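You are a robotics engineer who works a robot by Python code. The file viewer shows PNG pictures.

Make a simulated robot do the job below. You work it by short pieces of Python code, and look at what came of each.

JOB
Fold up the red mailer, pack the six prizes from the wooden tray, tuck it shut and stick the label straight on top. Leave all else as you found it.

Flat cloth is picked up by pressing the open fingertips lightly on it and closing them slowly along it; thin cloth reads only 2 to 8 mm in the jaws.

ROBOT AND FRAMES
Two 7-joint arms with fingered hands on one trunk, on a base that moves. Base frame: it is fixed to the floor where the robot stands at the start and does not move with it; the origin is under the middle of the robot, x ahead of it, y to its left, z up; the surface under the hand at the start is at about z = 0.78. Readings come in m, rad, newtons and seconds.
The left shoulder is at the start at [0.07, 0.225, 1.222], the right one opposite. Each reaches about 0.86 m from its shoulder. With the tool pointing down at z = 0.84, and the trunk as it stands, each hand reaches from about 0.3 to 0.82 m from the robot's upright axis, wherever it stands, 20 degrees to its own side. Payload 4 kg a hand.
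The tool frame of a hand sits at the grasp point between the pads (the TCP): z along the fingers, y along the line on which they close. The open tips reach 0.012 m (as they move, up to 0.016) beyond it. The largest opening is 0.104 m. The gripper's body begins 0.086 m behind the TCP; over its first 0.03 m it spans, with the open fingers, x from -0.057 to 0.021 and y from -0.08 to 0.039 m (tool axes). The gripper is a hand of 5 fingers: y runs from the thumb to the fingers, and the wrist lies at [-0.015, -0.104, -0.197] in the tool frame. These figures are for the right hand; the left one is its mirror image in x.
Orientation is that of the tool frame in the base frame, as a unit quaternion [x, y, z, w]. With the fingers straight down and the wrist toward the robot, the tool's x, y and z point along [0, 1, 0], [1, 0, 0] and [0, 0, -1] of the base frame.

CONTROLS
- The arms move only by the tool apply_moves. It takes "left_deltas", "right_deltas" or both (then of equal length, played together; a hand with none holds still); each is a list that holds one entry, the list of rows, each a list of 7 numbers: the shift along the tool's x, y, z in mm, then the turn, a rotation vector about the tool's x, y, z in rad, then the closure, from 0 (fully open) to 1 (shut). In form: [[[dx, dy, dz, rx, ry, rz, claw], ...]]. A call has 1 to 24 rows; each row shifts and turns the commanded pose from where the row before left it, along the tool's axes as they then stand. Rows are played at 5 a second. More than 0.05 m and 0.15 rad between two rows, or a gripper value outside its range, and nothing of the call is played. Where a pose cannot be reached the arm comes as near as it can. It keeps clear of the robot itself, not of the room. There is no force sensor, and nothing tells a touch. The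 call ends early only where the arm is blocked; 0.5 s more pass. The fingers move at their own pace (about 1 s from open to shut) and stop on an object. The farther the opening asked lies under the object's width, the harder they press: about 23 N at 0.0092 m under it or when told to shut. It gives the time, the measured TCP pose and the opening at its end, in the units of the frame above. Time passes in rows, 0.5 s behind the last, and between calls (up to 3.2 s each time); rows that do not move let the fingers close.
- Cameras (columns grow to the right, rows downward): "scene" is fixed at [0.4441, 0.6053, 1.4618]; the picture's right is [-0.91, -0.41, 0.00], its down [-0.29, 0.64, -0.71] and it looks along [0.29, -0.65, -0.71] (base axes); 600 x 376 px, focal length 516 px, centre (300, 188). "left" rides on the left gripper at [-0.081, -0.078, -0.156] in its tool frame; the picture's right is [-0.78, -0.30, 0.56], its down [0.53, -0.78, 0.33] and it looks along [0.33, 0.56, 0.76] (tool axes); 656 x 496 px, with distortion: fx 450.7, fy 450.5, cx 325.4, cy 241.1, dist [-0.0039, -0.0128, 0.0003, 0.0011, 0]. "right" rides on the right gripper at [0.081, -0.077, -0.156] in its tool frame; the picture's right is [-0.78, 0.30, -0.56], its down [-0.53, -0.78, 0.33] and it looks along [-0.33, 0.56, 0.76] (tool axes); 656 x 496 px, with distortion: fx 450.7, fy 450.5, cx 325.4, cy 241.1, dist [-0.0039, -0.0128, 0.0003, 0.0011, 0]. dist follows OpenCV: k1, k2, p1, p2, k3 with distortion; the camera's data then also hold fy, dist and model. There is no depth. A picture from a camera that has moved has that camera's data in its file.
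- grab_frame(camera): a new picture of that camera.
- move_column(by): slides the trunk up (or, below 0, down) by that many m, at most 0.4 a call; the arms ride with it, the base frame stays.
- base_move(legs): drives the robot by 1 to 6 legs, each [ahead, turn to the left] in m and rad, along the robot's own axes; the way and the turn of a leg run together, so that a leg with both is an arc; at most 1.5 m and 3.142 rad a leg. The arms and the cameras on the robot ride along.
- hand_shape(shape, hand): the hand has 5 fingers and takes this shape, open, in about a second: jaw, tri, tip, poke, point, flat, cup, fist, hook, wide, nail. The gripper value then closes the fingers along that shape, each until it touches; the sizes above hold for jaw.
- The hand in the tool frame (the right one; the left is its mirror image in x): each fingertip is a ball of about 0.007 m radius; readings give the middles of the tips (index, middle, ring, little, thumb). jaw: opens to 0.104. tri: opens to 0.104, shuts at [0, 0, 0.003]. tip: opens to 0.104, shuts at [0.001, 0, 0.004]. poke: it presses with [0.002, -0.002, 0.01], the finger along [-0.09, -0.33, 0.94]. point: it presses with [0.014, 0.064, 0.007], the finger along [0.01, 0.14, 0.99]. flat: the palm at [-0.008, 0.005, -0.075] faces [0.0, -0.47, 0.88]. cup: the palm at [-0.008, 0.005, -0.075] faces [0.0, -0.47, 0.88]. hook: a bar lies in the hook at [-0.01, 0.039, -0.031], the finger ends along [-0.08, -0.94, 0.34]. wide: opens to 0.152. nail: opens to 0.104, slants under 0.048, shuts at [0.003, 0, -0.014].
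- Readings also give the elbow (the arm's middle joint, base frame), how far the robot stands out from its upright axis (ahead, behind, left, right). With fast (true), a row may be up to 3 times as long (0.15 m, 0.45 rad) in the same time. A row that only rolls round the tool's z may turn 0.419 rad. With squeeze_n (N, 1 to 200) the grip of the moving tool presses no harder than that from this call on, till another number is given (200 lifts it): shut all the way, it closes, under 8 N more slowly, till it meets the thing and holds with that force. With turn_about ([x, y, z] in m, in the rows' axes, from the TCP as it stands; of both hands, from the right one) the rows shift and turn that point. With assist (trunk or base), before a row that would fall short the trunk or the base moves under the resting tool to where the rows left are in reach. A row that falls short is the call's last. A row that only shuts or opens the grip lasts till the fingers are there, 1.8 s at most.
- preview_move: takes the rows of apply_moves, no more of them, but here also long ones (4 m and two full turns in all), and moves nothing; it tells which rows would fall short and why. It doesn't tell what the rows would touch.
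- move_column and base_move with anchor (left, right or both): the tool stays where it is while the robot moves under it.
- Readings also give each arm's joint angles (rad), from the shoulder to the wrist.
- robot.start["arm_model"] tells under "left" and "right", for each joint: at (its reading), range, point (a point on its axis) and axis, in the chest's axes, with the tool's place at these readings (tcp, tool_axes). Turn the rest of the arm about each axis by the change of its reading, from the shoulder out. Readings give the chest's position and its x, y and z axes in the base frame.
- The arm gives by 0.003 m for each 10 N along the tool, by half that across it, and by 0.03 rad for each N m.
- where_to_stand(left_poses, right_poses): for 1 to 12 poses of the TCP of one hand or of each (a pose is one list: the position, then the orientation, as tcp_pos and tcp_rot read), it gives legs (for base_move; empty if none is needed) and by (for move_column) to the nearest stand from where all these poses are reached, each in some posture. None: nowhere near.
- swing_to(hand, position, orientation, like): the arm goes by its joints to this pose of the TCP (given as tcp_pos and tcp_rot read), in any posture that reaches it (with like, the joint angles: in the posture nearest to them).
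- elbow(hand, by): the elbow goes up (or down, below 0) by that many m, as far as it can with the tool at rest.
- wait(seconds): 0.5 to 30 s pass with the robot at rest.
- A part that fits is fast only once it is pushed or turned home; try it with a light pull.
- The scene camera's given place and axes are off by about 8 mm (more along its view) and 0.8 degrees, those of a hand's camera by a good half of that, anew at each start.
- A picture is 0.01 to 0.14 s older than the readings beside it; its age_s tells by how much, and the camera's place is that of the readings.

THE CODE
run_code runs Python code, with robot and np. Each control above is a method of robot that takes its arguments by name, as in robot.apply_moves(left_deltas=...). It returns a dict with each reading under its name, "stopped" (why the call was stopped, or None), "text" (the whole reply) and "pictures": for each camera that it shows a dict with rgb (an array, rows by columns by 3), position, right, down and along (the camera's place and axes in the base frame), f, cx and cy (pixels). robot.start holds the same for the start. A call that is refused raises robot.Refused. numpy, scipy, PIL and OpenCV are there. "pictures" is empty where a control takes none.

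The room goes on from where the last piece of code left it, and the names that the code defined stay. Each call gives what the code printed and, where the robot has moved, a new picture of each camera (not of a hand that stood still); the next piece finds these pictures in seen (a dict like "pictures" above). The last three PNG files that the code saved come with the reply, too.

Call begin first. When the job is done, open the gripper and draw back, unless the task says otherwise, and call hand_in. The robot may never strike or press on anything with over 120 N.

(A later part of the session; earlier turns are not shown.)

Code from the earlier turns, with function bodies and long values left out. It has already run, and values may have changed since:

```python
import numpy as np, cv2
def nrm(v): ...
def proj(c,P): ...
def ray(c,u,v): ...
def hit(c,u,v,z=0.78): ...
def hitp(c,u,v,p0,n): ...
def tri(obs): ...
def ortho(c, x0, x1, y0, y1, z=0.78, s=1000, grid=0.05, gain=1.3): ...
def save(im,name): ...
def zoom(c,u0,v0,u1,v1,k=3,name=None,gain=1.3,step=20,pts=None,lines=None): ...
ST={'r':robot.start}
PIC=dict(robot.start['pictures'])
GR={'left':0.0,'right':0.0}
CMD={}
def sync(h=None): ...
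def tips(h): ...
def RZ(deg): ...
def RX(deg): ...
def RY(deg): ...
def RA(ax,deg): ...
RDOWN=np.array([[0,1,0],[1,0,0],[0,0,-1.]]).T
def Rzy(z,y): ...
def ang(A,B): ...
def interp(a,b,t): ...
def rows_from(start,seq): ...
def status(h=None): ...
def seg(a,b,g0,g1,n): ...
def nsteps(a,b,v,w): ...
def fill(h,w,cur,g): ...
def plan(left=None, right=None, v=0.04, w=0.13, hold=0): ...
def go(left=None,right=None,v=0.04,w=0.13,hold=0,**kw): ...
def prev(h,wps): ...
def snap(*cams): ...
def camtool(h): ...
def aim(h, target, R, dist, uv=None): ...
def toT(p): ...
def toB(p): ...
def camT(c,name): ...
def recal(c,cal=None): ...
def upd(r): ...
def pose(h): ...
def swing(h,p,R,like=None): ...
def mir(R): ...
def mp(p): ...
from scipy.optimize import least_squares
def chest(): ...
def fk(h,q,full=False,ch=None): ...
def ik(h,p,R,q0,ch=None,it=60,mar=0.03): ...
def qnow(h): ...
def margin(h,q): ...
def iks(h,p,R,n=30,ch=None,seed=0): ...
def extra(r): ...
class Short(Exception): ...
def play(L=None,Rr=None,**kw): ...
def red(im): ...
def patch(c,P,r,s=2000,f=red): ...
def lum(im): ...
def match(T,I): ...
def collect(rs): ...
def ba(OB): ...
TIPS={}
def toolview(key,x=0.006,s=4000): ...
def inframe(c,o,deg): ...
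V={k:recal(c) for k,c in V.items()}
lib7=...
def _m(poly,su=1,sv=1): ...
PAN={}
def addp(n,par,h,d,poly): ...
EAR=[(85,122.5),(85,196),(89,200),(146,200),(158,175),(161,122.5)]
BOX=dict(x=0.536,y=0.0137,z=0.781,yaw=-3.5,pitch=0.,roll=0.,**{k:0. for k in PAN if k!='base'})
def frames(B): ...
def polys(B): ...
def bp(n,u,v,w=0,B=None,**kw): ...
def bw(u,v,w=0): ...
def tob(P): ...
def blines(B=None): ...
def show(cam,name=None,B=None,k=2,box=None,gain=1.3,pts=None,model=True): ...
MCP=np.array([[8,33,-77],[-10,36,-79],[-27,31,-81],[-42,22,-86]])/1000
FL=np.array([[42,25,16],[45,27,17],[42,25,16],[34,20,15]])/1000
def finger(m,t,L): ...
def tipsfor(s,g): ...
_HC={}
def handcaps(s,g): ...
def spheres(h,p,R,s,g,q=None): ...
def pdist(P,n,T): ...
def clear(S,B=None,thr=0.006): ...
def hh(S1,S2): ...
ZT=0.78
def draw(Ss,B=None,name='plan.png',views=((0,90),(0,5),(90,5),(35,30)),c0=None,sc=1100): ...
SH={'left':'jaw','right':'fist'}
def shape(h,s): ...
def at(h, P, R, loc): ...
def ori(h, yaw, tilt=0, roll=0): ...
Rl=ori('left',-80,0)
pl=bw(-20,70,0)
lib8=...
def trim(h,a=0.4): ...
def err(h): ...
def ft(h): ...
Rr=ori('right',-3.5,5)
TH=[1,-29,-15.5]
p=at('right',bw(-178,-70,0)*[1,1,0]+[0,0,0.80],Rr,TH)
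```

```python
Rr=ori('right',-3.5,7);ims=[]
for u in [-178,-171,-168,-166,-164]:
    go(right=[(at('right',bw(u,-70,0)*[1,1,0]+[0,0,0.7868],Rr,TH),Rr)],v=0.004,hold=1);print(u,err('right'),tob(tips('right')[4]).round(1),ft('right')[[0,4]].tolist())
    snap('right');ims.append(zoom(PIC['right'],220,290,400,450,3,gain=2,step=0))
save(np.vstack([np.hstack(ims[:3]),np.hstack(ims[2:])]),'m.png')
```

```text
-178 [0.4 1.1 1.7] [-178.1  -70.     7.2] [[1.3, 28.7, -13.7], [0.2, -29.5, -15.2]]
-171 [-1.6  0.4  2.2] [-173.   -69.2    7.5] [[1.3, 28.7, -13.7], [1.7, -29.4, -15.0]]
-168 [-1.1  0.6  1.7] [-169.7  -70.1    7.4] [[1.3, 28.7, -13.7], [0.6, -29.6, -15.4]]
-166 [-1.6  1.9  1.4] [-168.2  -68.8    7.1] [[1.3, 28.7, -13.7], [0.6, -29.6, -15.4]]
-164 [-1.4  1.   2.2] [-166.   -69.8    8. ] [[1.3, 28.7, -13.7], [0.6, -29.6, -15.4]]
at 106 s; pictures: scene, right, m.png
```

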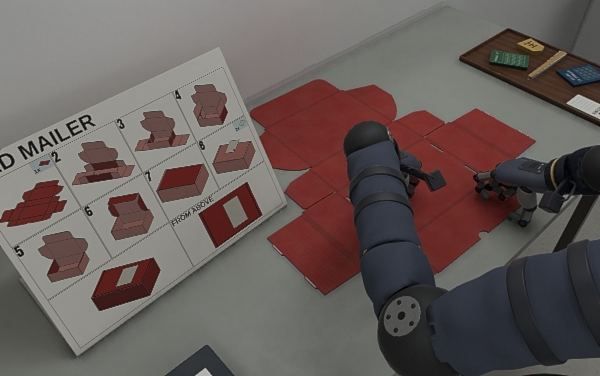

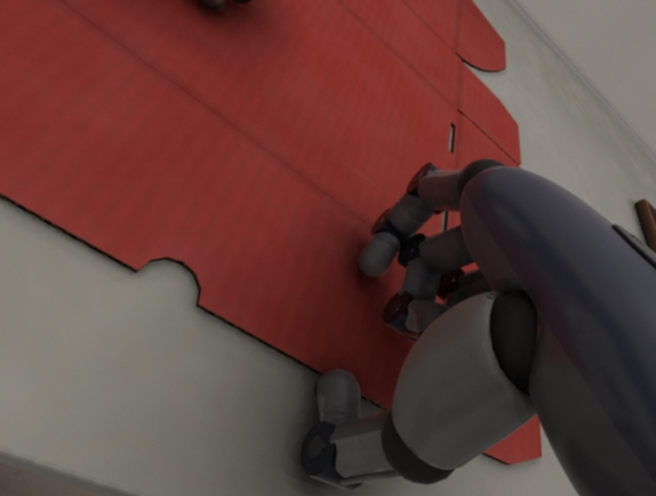

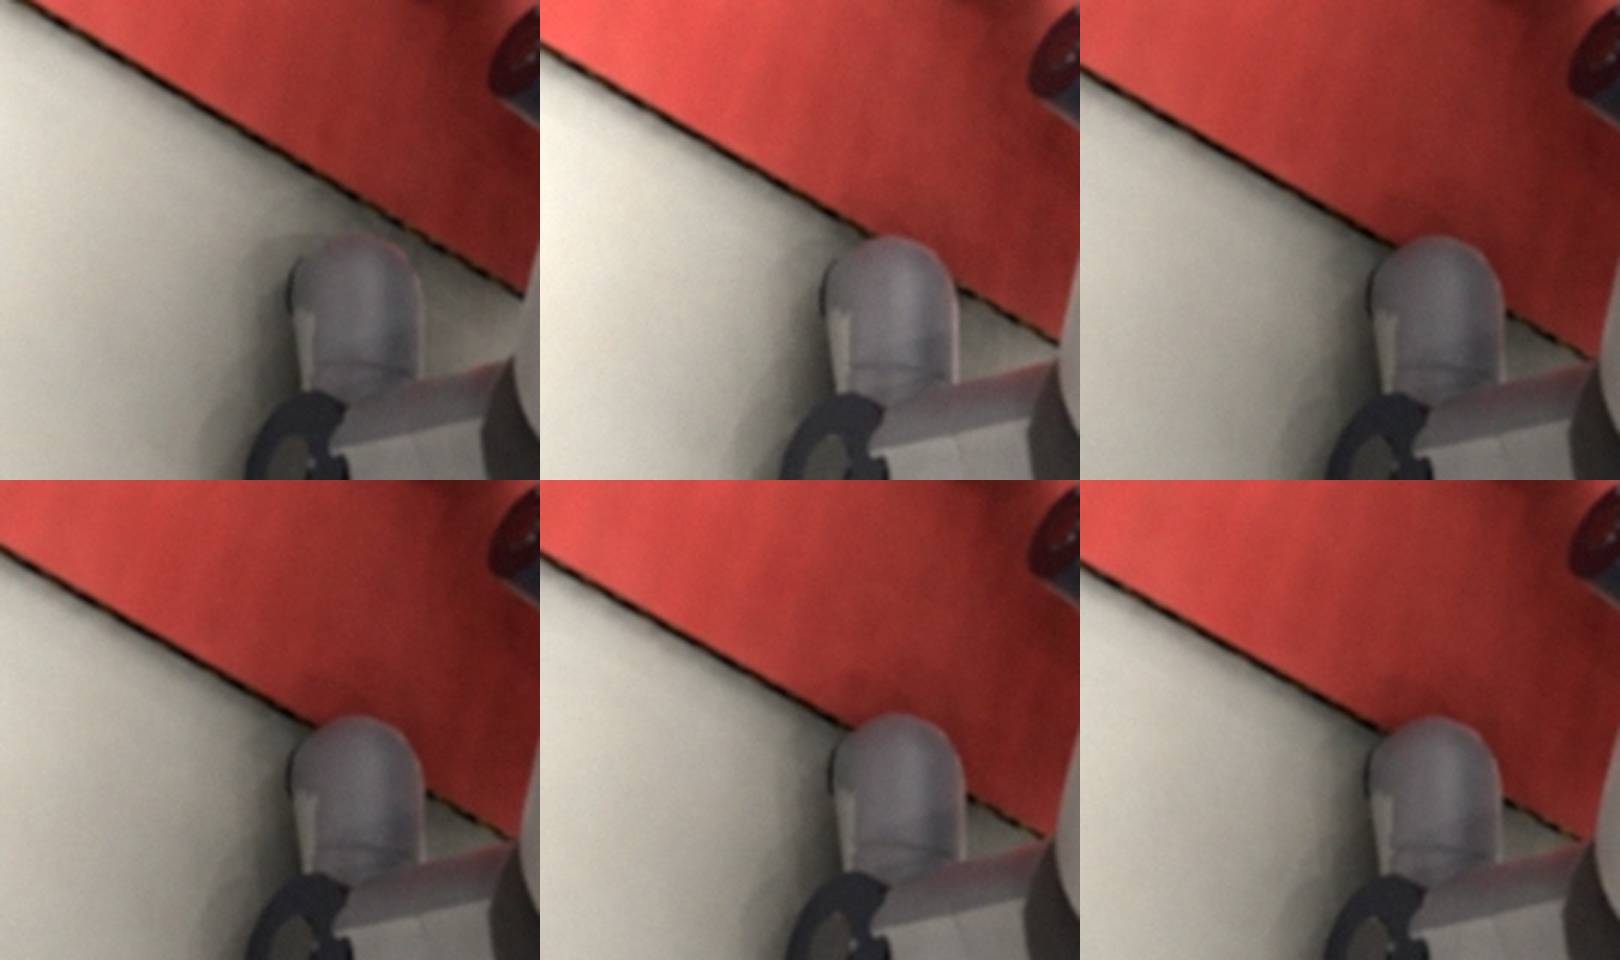

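```python
ims=[]
for a in [4,9,15]:
    P=bp('F',-163,-70,0,F=a)+RZ(-3.5)@[-0.0005,0,0.0062]
    go(right=[(at('right',P,Rr,TH),Rr)],v=0.003,hold=1);print(a,err('right'),tob(tips('right')[4]).round(1),ft('right')[[0,4]].tolist())
    snap('right');ims.append(zoom(PIC['right'],220,290,400,450,3,gain=2,step=0))
save(np.hstack(ims),'m.png')
```

```text
4 [ 1.3  0.7 -0.1] [-161.6  -69.5   10.9] [[1.3, 28.7, -13.7], [0.9, -28.7, -14.6]]
9 [-0.8  0.4  0.2] [-162.9  -70.    18.2] [[1.3, 28.7, -13.7], [0.9, -28.7, -14.6]]
15 [ 0.4 -0.3  1.2] [-159.9  -70.6   27.5] [[1.3, 28.7, -13.7], [0.9, -28.7, -14.6]]
at 110 s; pictures: scene, right, m.png
```

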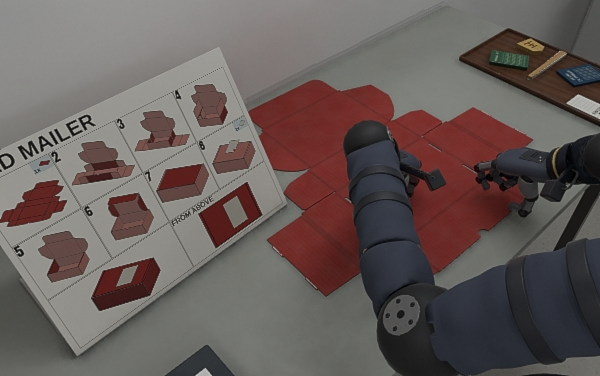

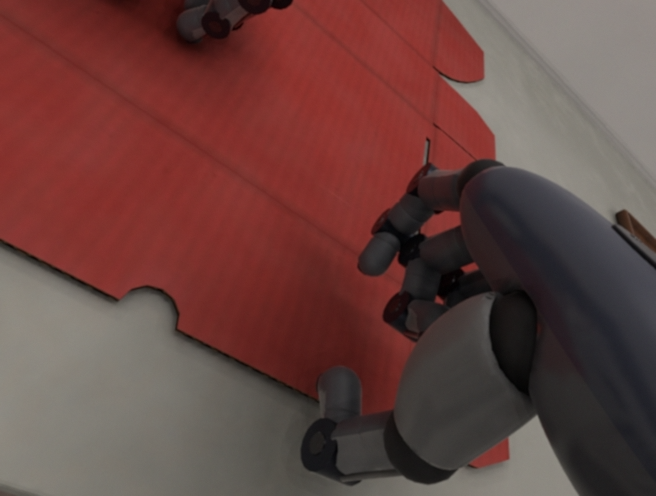

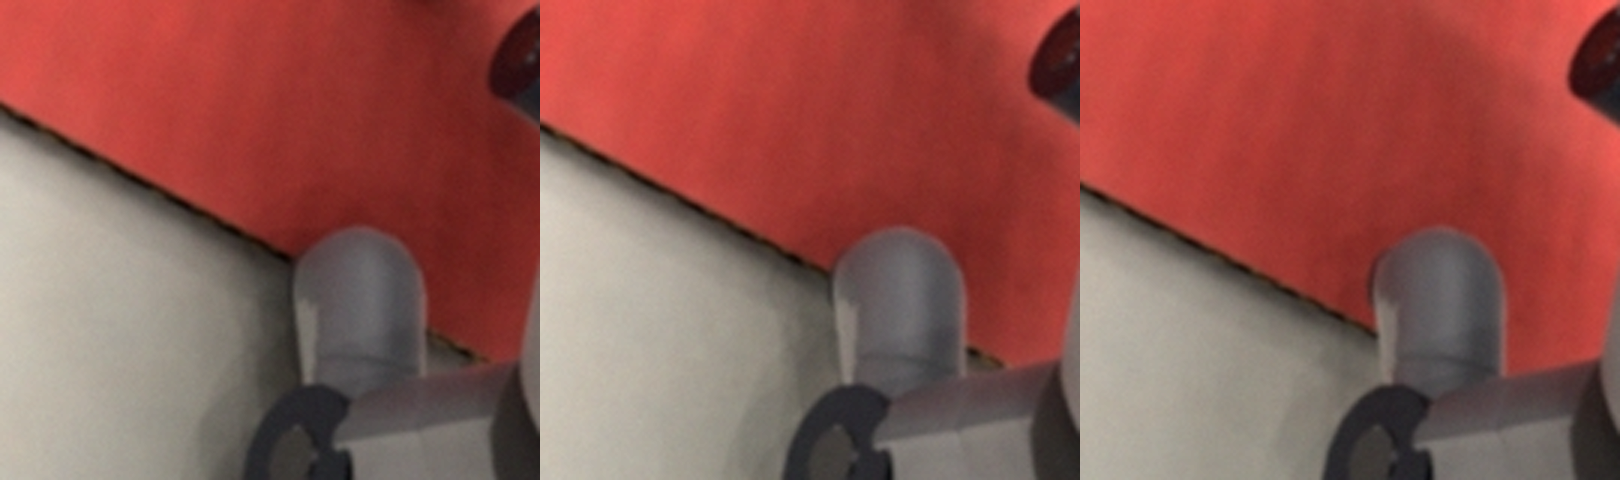

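```python
lib9 = r'''
from scipy.ndimage import map_coordinates
def redness(c):
    if '_red' not in c:
        im=c['rgb'].astype(np.float32);r=(im[...,0]-0.5*(im[...,1]+im[...,2]))/(im[...,0]+0.5*(im[...,1]+im[...,2])+8)
        c['_red']=cv2.GaussianBlur(r,(0,0),0.7)
        c['_lum']=cv2.GaussianBlur(im[...,1]+im[...,2],(0,0),0.7)
    return c['_red'],c['_lum']
def edgepts(step=0.008):
    E=[]
    for n,p in PAN.items():
        a=p['poly'];b=np.roll(a,-1,0)
        for A,Bb in zip(a,b):
            L=np.linalg.norm(Bb-A)
            if L<0.008: continue
            k=max(1,int(L/step))
            for t in (np.arange(k)+0.5)/k: E.append((n,A+(Bb-A)*t,(Bb-A)/L))
    return np.array([e[0] for e in E]),np.array([e[1] for e in E]),np.array([e[2] for e in E])
EN,EP,ED=edgepts()
def eworld(B,idx=None):
    T=frames(B);P=np.zeros_like(EP);D=np.zeros_like(EP)
    for n in PAN:
        m=EN==n;P[m]=EP[m]@T[n][0].T+T[n][1];D[m]=ED[m]@T[n][0].T
    return P,D
def silh(c,B):
    H,W=c['rgb'].shape[:2];m=np.zeros((H,W),np.uint8)
    for p in polys(B).values():
        pp=np.vstack([p[i]+(p[(i+1)%len(p)]-p[i])*t for i in range(len(p)) for t in (0,0.25,0.5,0.75)])
        q=proj(c,pp);q=q[np.isfinite(q).all(1)]
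        if len(q)>2: cv2.fillPoly(m,[np.round(q*8).astype(np.int32)],1,shift=3)
    return m
def fitbox(keys,cams=('scene','left','right'),B=None,rng=(14,8,4,3),apply=True,verbose=True):
    B=dict(B or BOX);B0=dict(B);cs=[PIC[c] if isinstance(c,str) else c for c in cams]
    sc=np.array([0.001 if k in 'xyz' else 1. for k in keys])
    for Rg in rng:
        P,D=eworld(B);M=[]
        for c in cs:
            rd,lm=redness(c);H,W=rd.shape;m=cv2.morphologyEx(silh(c,B),cv2.MORPH_CLOSE,np.ones((3,3),np.uint8))
            q=proj(c,P);t=proj(c,P+D*0.001)-q;t/=np.linalg.norm(t,axis=1)[:,None]+1e-9;n=np.stack([t[:,1],-t[:,0]],1)
            ok=np.isfinite(q).all(1)&np.isfinite(n).all(1)&(q[:,0]>4)&(q[:,0]<W-5)&(q[:,1]>4)&(q[:,1]<H-5)
            I=[];Q=[];N=[]
            for i in np.where(ok)[0]:
                a=q[i]+3*n[i];b=q[i]-3*n[i];ma=m[int(round(a[1])),int(round(a[0]))];mb=m[int(round(b[1])),int(round(b[0]))]
                if ma==mb: continue
                nn=n[i] if mb else -n[i]
                s=np.arange(-Rg-3,Rg+3.01,0.5);xy=q[i]+s[:,None]*nn
                r=map_coordinates(rd,[xy[:,1],xy[:,0]],order=1,mode='nearest');l=map_coordinates(lm,[xy[:,1],xy[:,0]],order=1,mode='nearest')
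                cr=[k for k in range(6,len(s)-7) if r[k]>=0.22>r[k+1] and r[k-5]>0.3 and r[k+6]<0.13 and l[k+6]>1.45*l[k-5]]
                if not cr: continue
                k=min(cr,key=lambda k:abs(s[k]));so=s[k]+0.5*(r[k]-0.22)/(r[k]-r[k+1])
                I.append(i);Q.append(q[i]+so*nn);N.append(nn)
            if I: M.append((c,np.array(I),np.array(Q),np.array(N)))
        def res(x):
            b={**B,**dict(zip(keys,x*sc))};P,_=eworld(b)
            return np.nan_to_num(np.concatenate([((proj(c,P[I])-Q)*N).sum(1) for c,I,Q,N in M]+[(x-np.array([B0[k] for k in keys])/sc)*0.05]))
        s=least_squares(res,np.array([B[k] for k in keys])/sc,loss='cauchy',f_scale=max(1,Rg/4))
        B.update(dict(zip(keys,[float(v) for v in s.x*sc])))
    if verbose:
        sd=np.sqrt(np.diag(np.linalg.pinv(s.jac.T@s.jac)))
        print('fit',{k:(round(B[k],4 if k in 'xyz' else 1),round(float(e),1)) for k,e in zip(keys,sd)},'med',round(np.median(abs(s.fun)),2),[(c['name'],len(I)) for c,I,_,_ in M])
    if apply: BOX.update(B)
    return B
'''
open('lib9.py','w').write(lib9); exec(lib9)
snap();fitbox(['x','y','yaw','F']);show('right');show('scene',k=3)
```

```text
fit {'x': (0.5397, 0.2), 'y': (0.0136, 0.4), 'yaw': (-1.7, 0.1), 'F': (0.3, 0.6)} med 0.31 [('scene', 208), ('left', 46), ('right', 42)]
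at 110 s; pictures: v_right.png, v_scene.png
```

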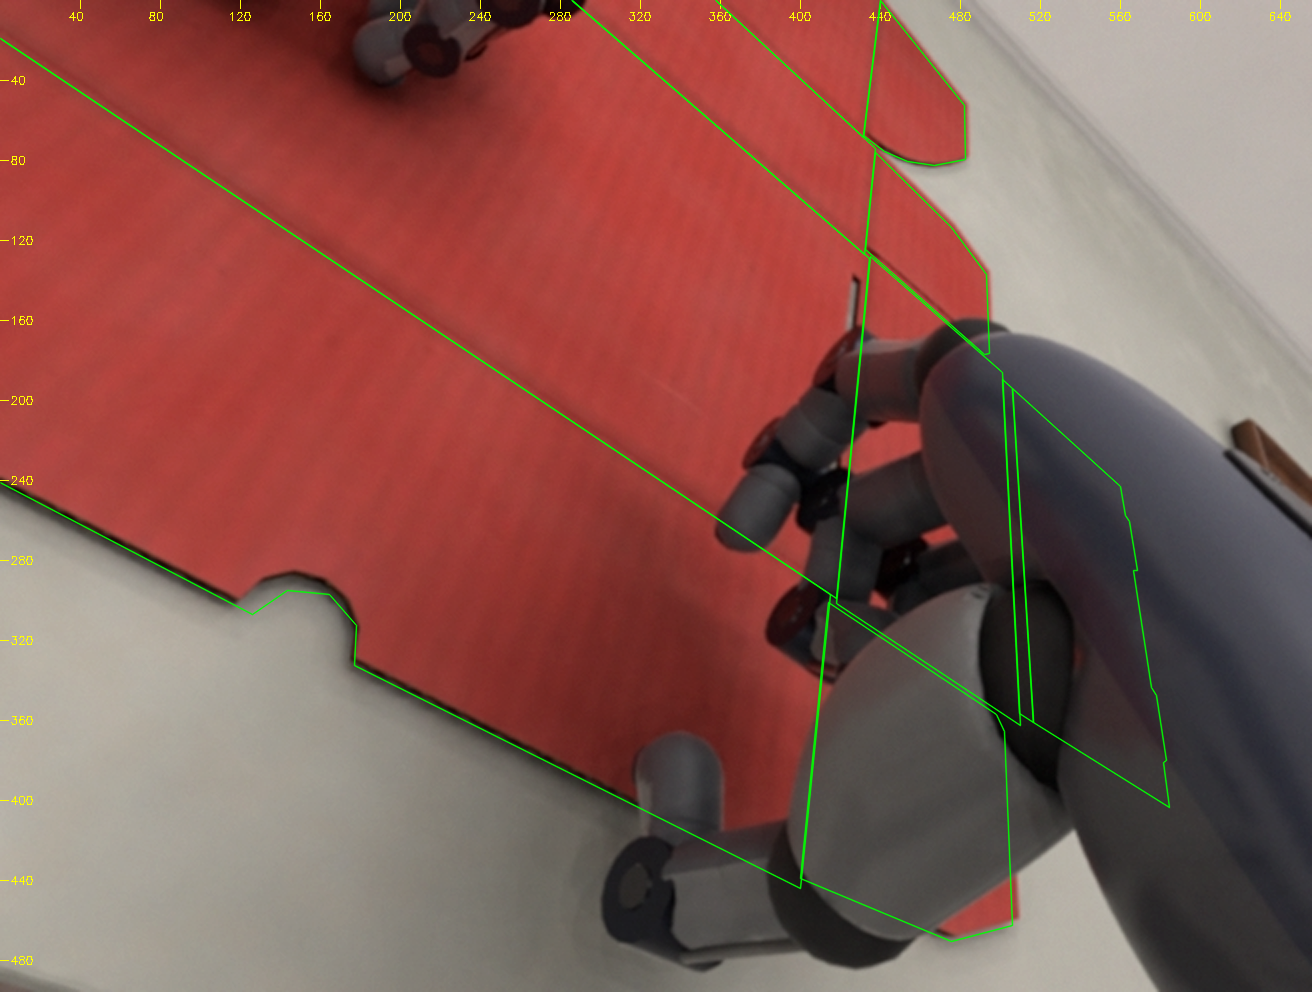

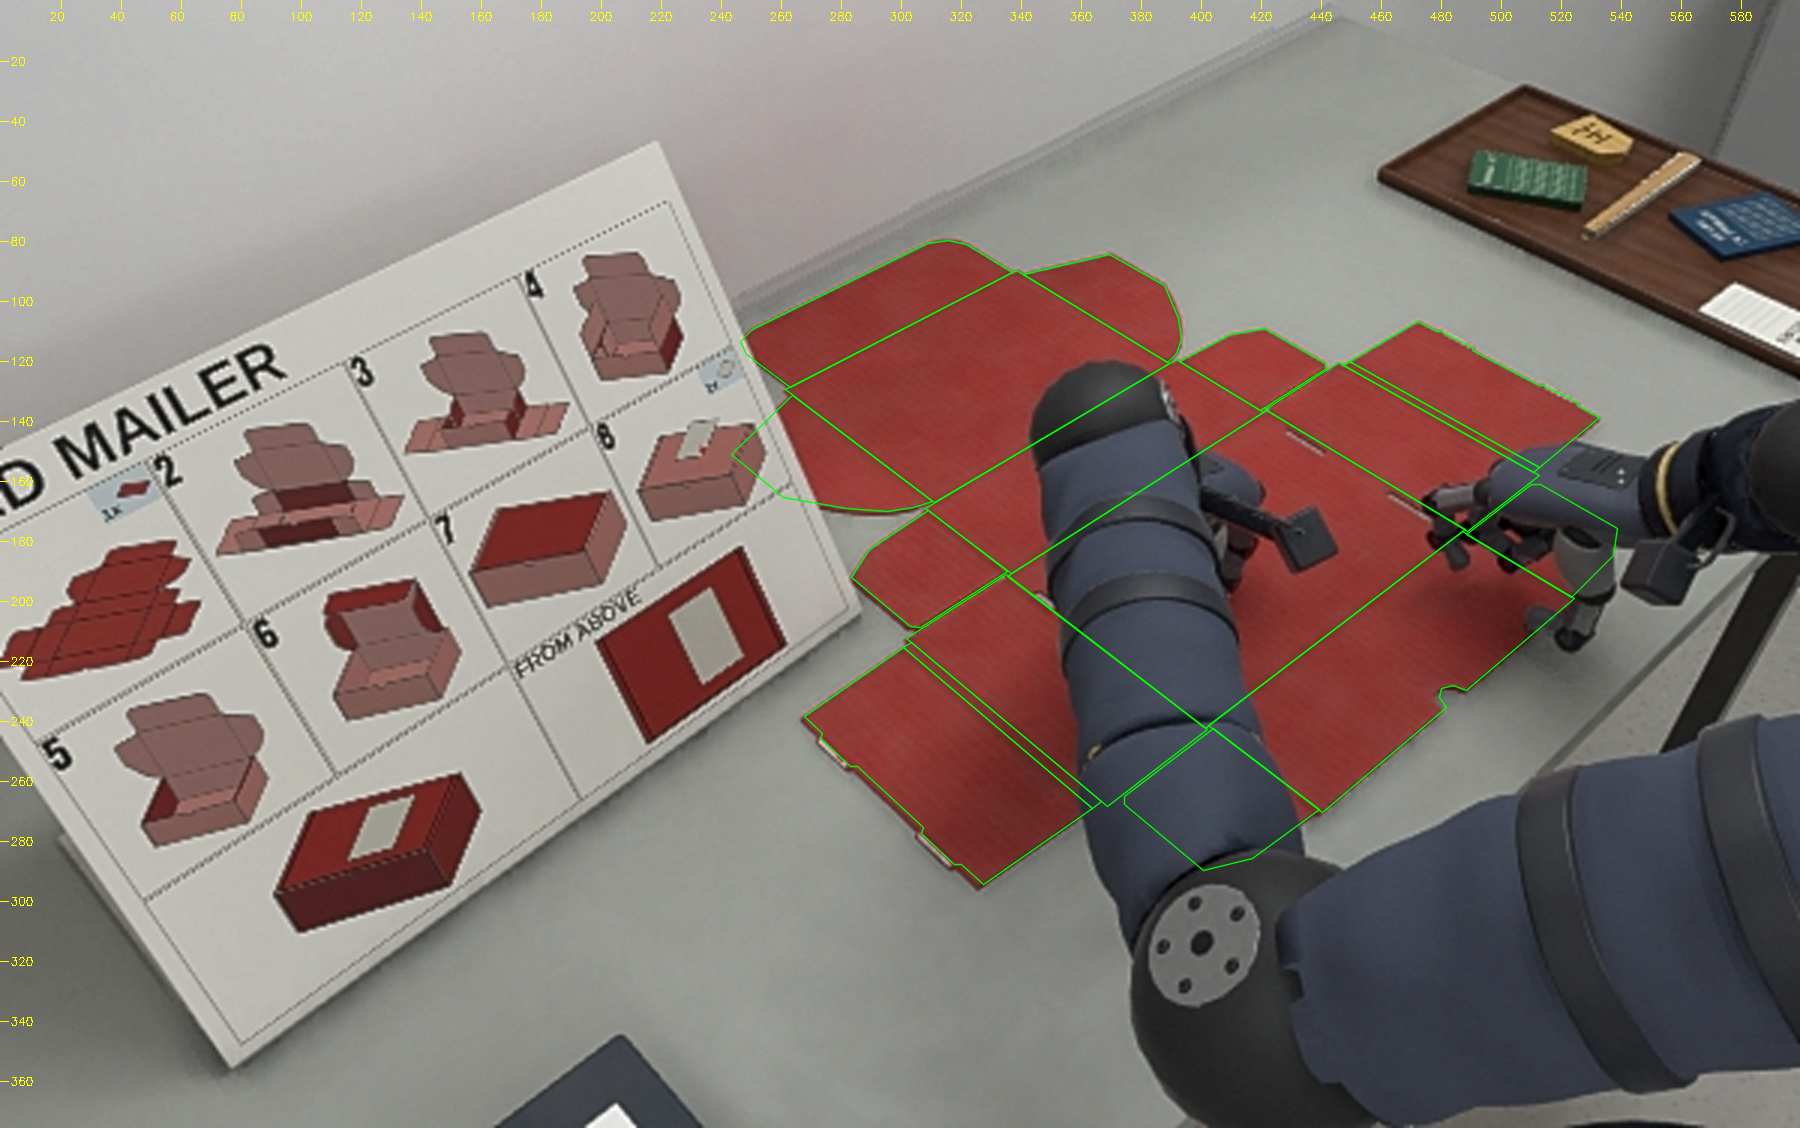

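```python
BOX['F']=0
go(right=[(CMD['right'][0]+[-0.03,-0.02,0.03],)],left=[(CMD['left'][0]+[0,0,0.025],)]);trim('left');trim('right')
Rl=ori('left',-88,-1);pl=bw(-15,12,0)*[1,1,0]
go(left=[(pl+[0,0,0.82],Rl,0.0)],hold=2);trim('left');status()
go(left=[(pl+[0,0,0.797],)],hold=1);go(left=[(pl+[0,0,0.7885],)],v=0.004,hold=1);status('left');print(tips('left').round(4))
Rr=ori('right',BOX['yaw'],6);vv=-24
p=at('right',bw(-180,vv,0)*[1,1,0]+[0,0,0.7872],Rr,TH)
print(hh(spheres('right',p,Rr,'nail',0.58),spheres('left',*CMD['left'],'jaw',0,qnow('left'))))
go(right=[(p+[0,0,0.02],Rr)]);trim('right');go(right=[(p,)],v=0.008,hold=1)
snap();fitbox(['x','y','yaw'])
ims=[]
for u in [-174,-170,-168,-166,-164]:
    go(right=[(at('right',bw(u,vv,0)*[1,1,0]+[0,0,0.7872],Rr,TH),Rr)],v=0.004,hold=1);print(u,err('right'),tob(tips('right')[4]).round(1),ft('right')[[0,4]].tolist())
    snap('right');ims.append(zoom(PIC['right'],220,290,400,450,3,gain=2,step=0))
save(np.vstack([np.hstack(ims[:3]),np.hstack(ims[2:])]),'m.png')
snap();fitbox(['x','y','yaw','F'],apply=False);
```

```text
left p=[0.5252 0.0261 0.8194] gap=0.1032 q=[ 0.83  0.41 -1.03  1.4   1.33 -1.16 -0.83] err(mm)=[ 0.1  0.  -0.4] ang=0.003
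right p=[ 0.3717 -0.0692  0.8268] gap=0.0430 q=[ 0.2   0.46 -1.09  2.25 -0.32 -1.62  1.15] err(mm)=[ 0.1 -0.   0.3] ang=0.004
left p=[0.5251 0.0259 0.7942] gap=0.1025 q=[ 0.79  0.39 -1.03  1.33  1.34 -1.11 -0.9 ] err(mm)=[ 0.  -0.1  5.7] ang=0.018
[[ 0.5207 -0.0305  0.7911]
 [ 0.5385 -0.0332  0.7903]
 [ 0.5545 -0.0323  0.7936]
 [ 0.5695 -0.0295  0.8137]
 [ 0.5232  0.0857  0.7918]]
(61, 'f0', 'f0')
fit {'x': (0.5385, 0.2), 'y': (0.0159, 0.4), 'yaw': (-2.0, 0.1)} med 0.48 [('scene', 192), ('left', 23), ('right', 25)]
-174 [-0.9 -0.4  0.7] [-175.7  -24.     5.8] [[1.3, 28.7, -13.7], [1.3, -30.0, -14.4]]
-170 [-1.8  1.4  1.7] [-172.2  -21.8    7.3] [[1.3, 28.7, -13.7], [1.8, -29.4, -14.9]]
-168 [-0.2  0.5  1.2] [-167.9  -23.7    7.4] [[1.3, 28.7, -13.7], [0.8, -28.7, -15.5]]
-166 [-1.4  1.9  2. ] [-168.3  -21.9    8.2] [[1.3, 28.7, -13.7], [1.2, -29.9, -15.5]]
-164 [-1.7  1.5  1.6] [-167.6  -22.4    7.1] [[1.3, 28.7, -13.7], [1.1, -30.9, -14.9]]
fit {'x': (0.5402, 0.1), 'y': (0.0145, 0.4), 'yaw': (-1.7, 0.1), 'F': (2.0, 0.2)} med 0.43 [('scene', 192), ('left', 24), ('right', 24)]
at 120 s; pictures: scene, right, left, m.png
```

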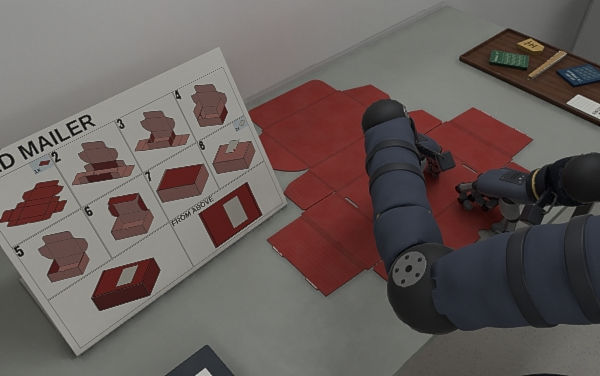

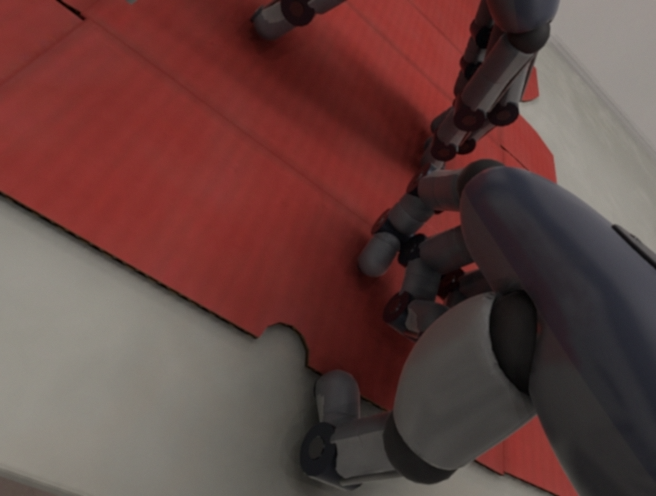

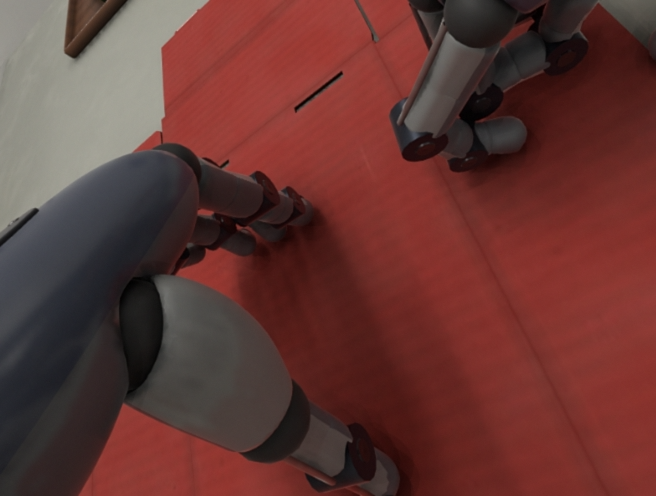

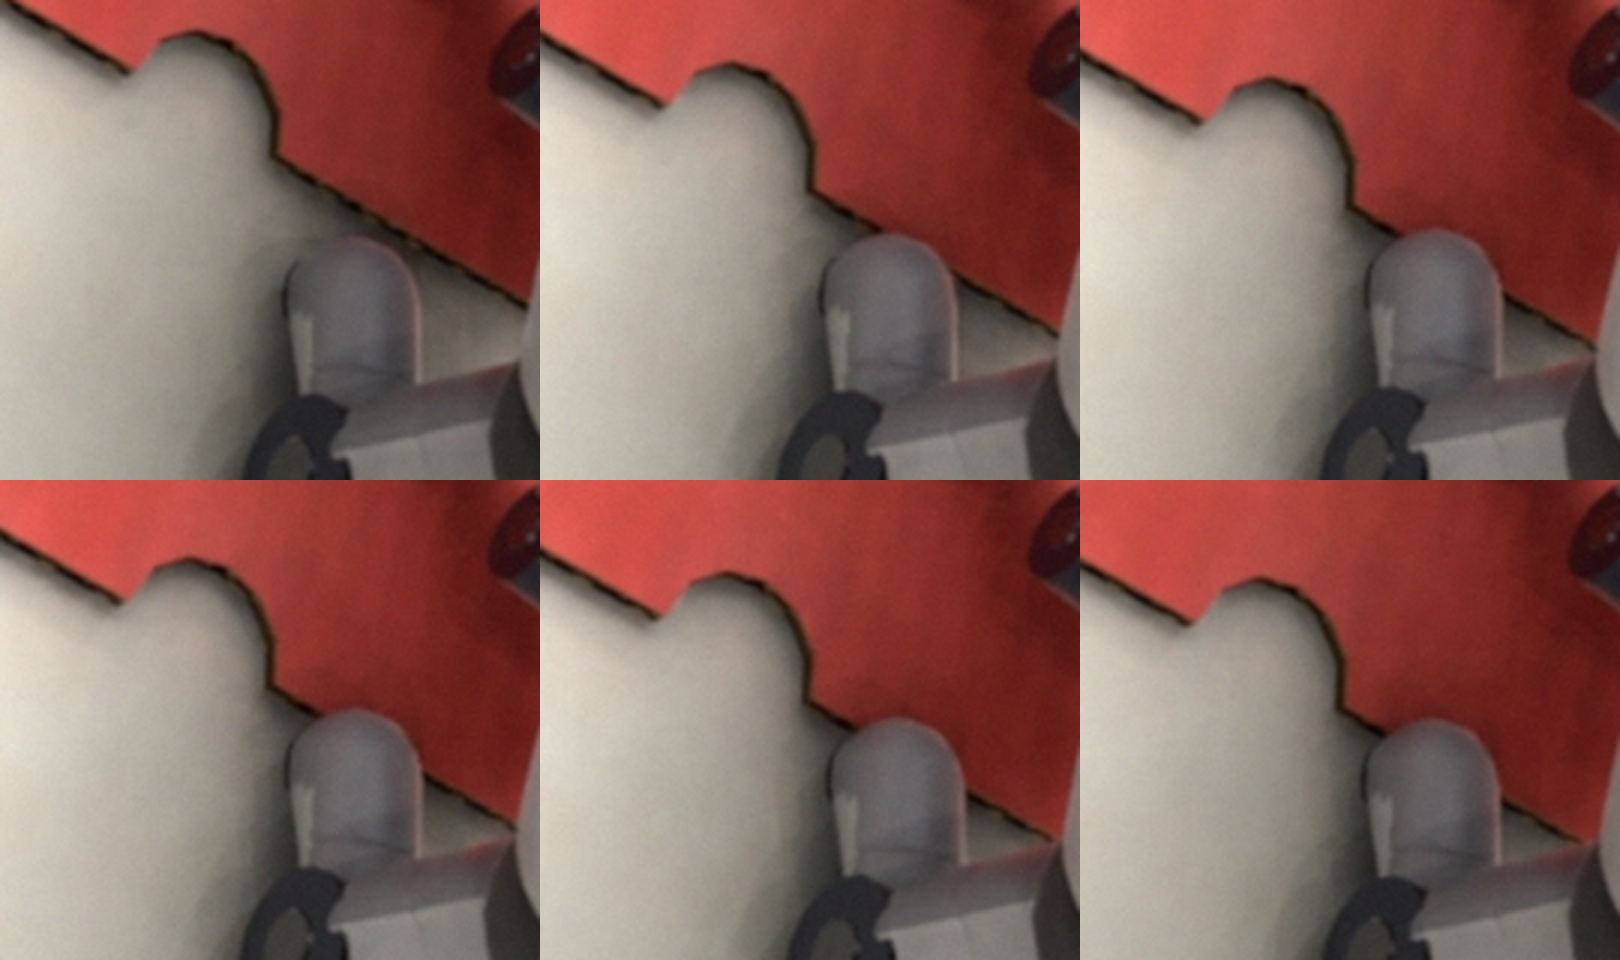

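```python
ims=[]
for a in [1.5,3,6,10]:
    P=bp('F',-163,vv,0,F=a)+RZ(BOX['yaw'])@[-0.0005,0,0.0062]
    go(right=[(at('right',P,Rr,TH),Rr)],v=0.0015,hold=1);print(a,err('right'),tob(tips('right')[4]).round(1),ft('right')[[0,4]].tolist())
    snap();ims.append(zoom(PIC['right'],220,290,400,450,2,gain=2,step=0));fitbox(['x','y','yaw','F'],apply=False)
save(np.hstack(ims),'m.png')
```

```text
1.5 [-2.7 -0.3 -1.1] [-167.2  -23.4    6.9] [[1.3, 28.7, -13.7], [2.0, -30.2, -15.2]]
fit {'x': (0.5416, 0.1), 'y': (0.0141, 0.3), 'yaw': (-1.9, 0.0), 'F': (0.9, 0.2)} med 0.29 [('scene', 190), ('left', 24), ('right', 42)]
3 [-1.8  0.4 -0.8] [-164.8  -23.6    8.8] [[1.3, 28.7, -13.7], [0.9, -28.8, -14.4]]
fit {'x': (0.5418, 0.2), 'y': (0.014, 0.4), 'yaw': (-1.9, 0.1), 'F': (1.7, 0.3)} med 0.32 [('scene', 190), ('left', 24), ('right', 10)]
6 [-1.2  1.2 -0.7] [-165.7  -23.3   14. ] [[1.3, 28.7, -13.7], [0.5, -30.4, -15.5]]
fit {'x': (0.5417, 0.2), 'y': (0.0138, 0.3), 'yaw': (-1.8, 0.1), 'F': (2.0, 0.4)} med 0.28 [('scene', 187), ('left', 25), ('right', 14)]
10 [-1.1 -0.8 -0.1] [-164.7  -25.3   20.1] [[1.3, 28.7, -13.7], [0.5, -30.4, -15.5]]
fit {'x': (0.5416, 0.2), 'y': (0.0135, 0.4), 'yaw': (-1.9, 0.1), 'F': (-0.1, 0.5)} med 0.26 [('scene', 183), ('left', 24), ('right', 25)]
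at 124 s; pictures: scene, right, m.png
```

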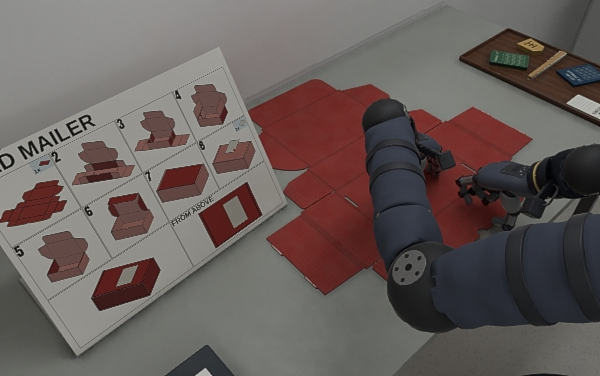

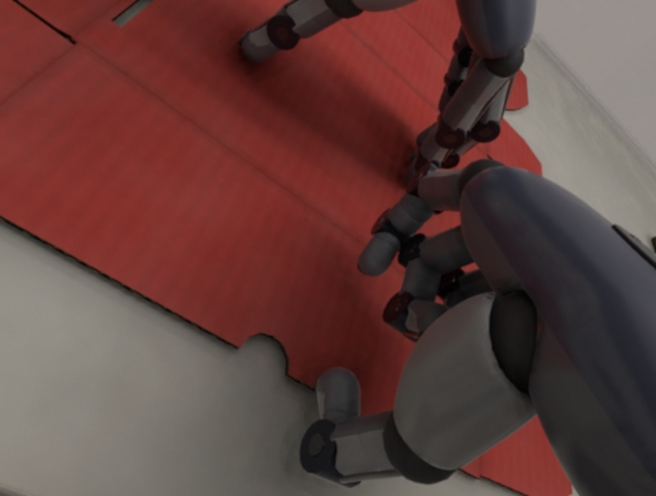

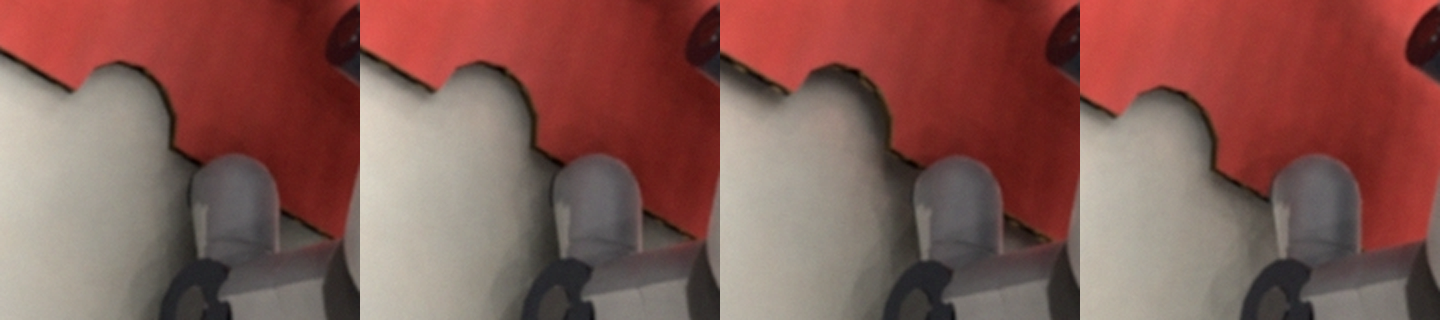

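```python
fitbox(['x','y','yaw'])
go(right=[(CMD['right'][0]+[-0.015,0,0.0],)]);go(left=[(CMD['left'][0]-[0,0,0.002],)])
go(right=[(at('right',bw(-178,vv,0)*[1,1,0]+[0,0,0.7872],Rr,TH),Rr)],v=0.006,hold=1)
snap();fitbox(['x','y','yaw'])
go(right=[(at('right',bw(-162,vv,0)*[1,1,0]+[0,0,0.7872],Rr,TH),Rr)],v=0.003,hold=1)
ims=[]
for a,ex in [(3,2),(7,3),(12,4),(18,4),(25,4),(35,4)]:
    P=bp('F',-163+ex,vv,0,F=a)+RZ(BOX['yaw'])@[-0.0005,0,0.0062]
    go(right=[(at('right',P,Rr,TH),Rr)],v=0.002,hold=0);print(a,err('right'),tob(tips('right')[4]).round(1),ft('right')[[0,4]].tolist())
    snap();ims.append(zoom(PIC['right'],160,250,400,450,2,gain=2,step=0));fitbox(['x','y','yaw','F','pitch'],B={**BOX,'F':a-3},apply=False)
save(np.vstack([np.hstack(ims[:3]),np.hstack(ims[3:])]),'m.png')
```

```text
fit {'x': (0.5417, 0.1), 'y': (0.0135, 0.4), 'yaw': (-1.8, 0.1)} med 0.28 [('scene', 183), ('left', 24), ('right', 27)]
fit {'x': (0.5415, 0.2), 'y': (0.014, 0.4), 'yaw': (-1.8, 0.1)} med 0.26 [('scene', 193), ('left', 22), ('right', 15)]
3 [-4.6  2.6 -1.9] [-166.   -19.9    7.9] [[1.3, 28.7, -13.7], [2.7, -29.1, -14.8]]
fit {'x': (0.545, 0.2), 'y': (0.0142, 0.4), 'yaw': (-2.2, 0.1), 'F': (0.7, 0.4), 'pitch': (-0.1, 0.1)} med 0.28 [('scene', 196), ('left', 22), ('right', 5)]
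7 [-2.5  1.9 -1.2] [-162.7  -21.8   13.8] [[1.3, 28.7, -13.7], [1.3, -29.3, -14.7]]
fit {'x': (0.5467, 0.3), 'y': (0.0139, 0.5), 'yaw': (-2.4, 0.1), 'F': (2.1, 0.7), 'pitch': (-0.2, 0.1)} med 0.37 [('scene', 184), ('left', 23), ('right', 23)]
12 [-2.   0.6 -2.1] [-161.6  -22.5   19. ] [[1.3, 28.7, -13.7], [1.8, -30.9, -14.6]]
fit {'x': (0.5468, 0.3), 'y': (0.0143, 0.4), 'yaw': (-2.3, 0.1), 'F': (4.7, 0.8), 'pitch': (-0.2, 0.1)} med 0.4 [('scene', 180), ('left', 24), ('right', 20)]
18 [-2.5  0.2 -1.3] [-158.4  -22.9   28.5] [[1.3, 28.7, -13.7], [1.9, -29.2, -15.3]]
fit {'x': (0.5491, 0.3), 'y': (0.0136, 0.4), 'yaw': (-2.5, 0.1), 'F': (18.3, 0.5), 'pitch': (-0.3, 0.1)} med 0.44 [('scene', 182), ('left', 20), ('right', 26)]
25 [ 0.5  0.9 -0.2] [-152.1  -23.6   38.1] [[1.3, 28.7, -13.7], [0.3, -29.3, -15.1]]
fit {'x': (0.5499, 0.2), 'y': (0.0127, 0.4), 'yaw': (-2.5, 0.1), 'F': (0.7, 0.5), 'pitch': (-0.2, 0.1)} med 0.35 [('scene', 193), ('left', 28), ('right', 20)]
35 [-1.9  0.3 -0.2] [-148.5  -23.4   49.3] [[1.3, 28.7, -13.7], [1.3, -30.1, -14.7]]
fit {'x': (0.55, 0.2), 'y': (0.0125, 0.4), 'yaw': (-2.5, 0.1), 'F': (1.2, 0.5), 'pitch': (-0.2, 0.1)} med 0.37 [('scene', 191), ('left', 25), ('right', 30)]
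at 136 s; pictures: scene, right, m.png
```

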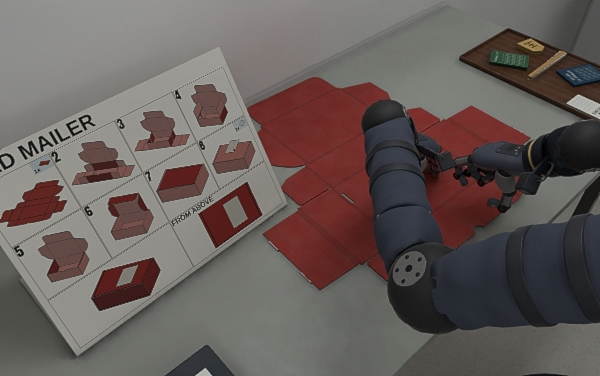

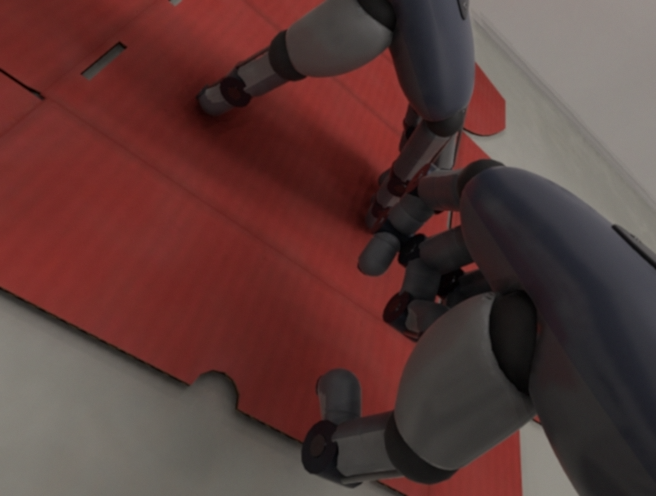

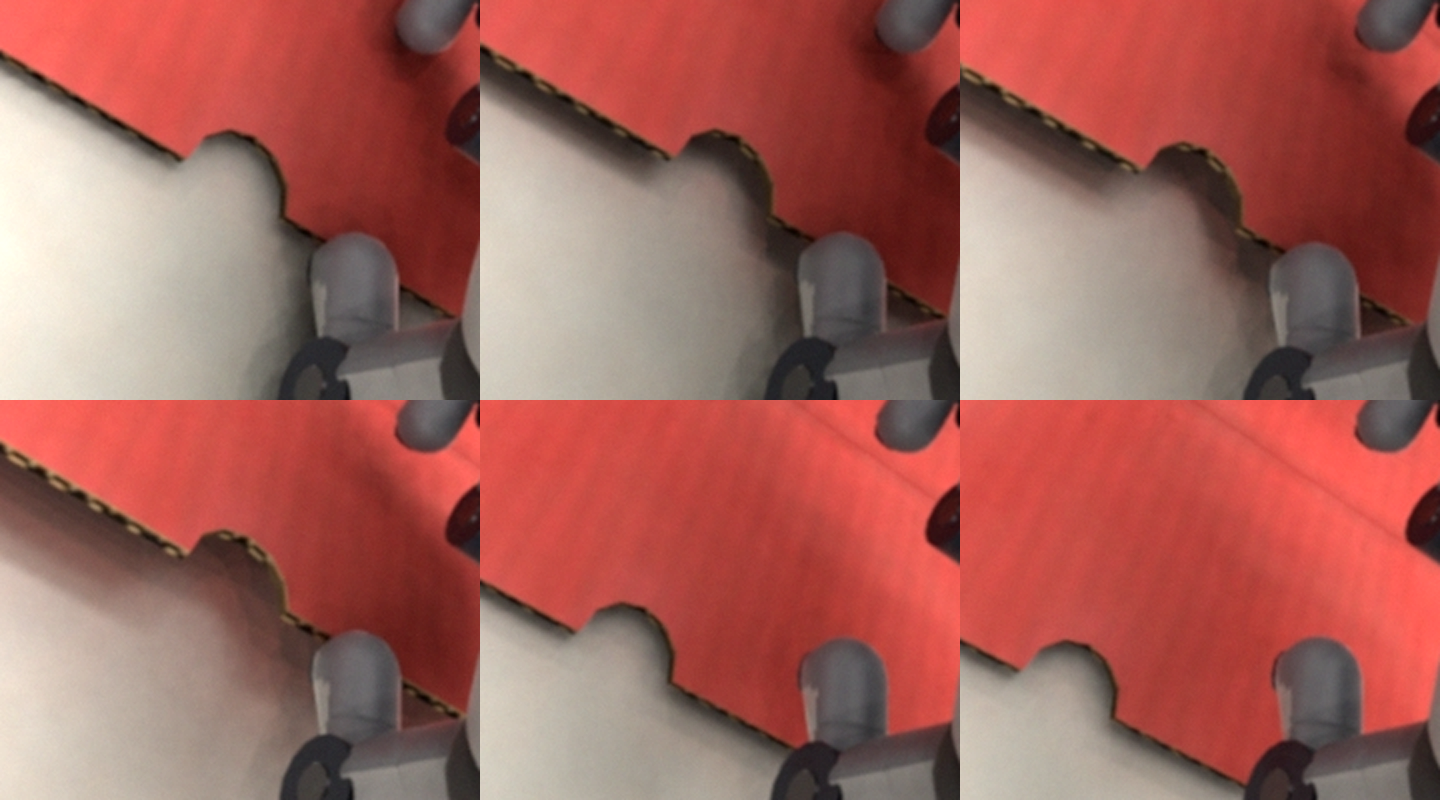

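```python
go(right=[(CMD['right'][0]+[-0.03,-0.03,0.03],)])
go(left=[(CMD['left'][0]+[0,0,0.004],)])
go(left=[(CMD['left'][0]+[-0.035,-0.01,0.0],)],v=0.01,hold=1)
go(left=[(CMD['left'][0]+[0,0,0.02],)]);trim('left')
snap();BOX['x']-=0.025;BOX['y']-=0.01;BOX['F']=0;fitbox(['x','y','yaw'],rng=(20,12,6,3))
Rl=ori('left',-88,1);pl=bw(15,12,0)*[1,1,0]
go(left=[(pl+[0,0,0.81],Rl,0.0)],hold=1);trim('left')
go(left=[(pl+[0,0,0.7875],)],v=0.006,hold=1);status('left');print(tips('left').round(4))
snap();fitbox(['x','y','yaw']);show('scene',k=3)
```

```text
fit {'x': (0.5493, 0.1), 'y': (0.0124, 0.4), 'yaw': (-2.6, 0.1)} med 0.36 [('scene', 177), ('left', 35), ('right', 43)]
left p=[0.5655 0.0216 0.7917] gap=0.1026 q=[ 0.84  0.3  -0.98  1.11  1.4  -1.13 -1.06] err(mm)=[ 0.7 -2.1  4.2] ang=0.012
[[ 0.5615 -0.0349  0.7904]
 [ 0.5774 -0.0371  0.7892]
 [ 0.5953 -0.0364  0.7928]
 [ 0.6104 -0.0329  0.8127]
 [ 0.5639  0.0817  0.7892]]
fit {'x': (0.55, 0.2), 'y': (0.0125, 0.3), 'yaw': (-2.6, 0.1)} med 0.29 [('scene', 191), ('left', 22), ('right', 43)]
at 142 s; pictures: scene, right, left, v_scene.png
```

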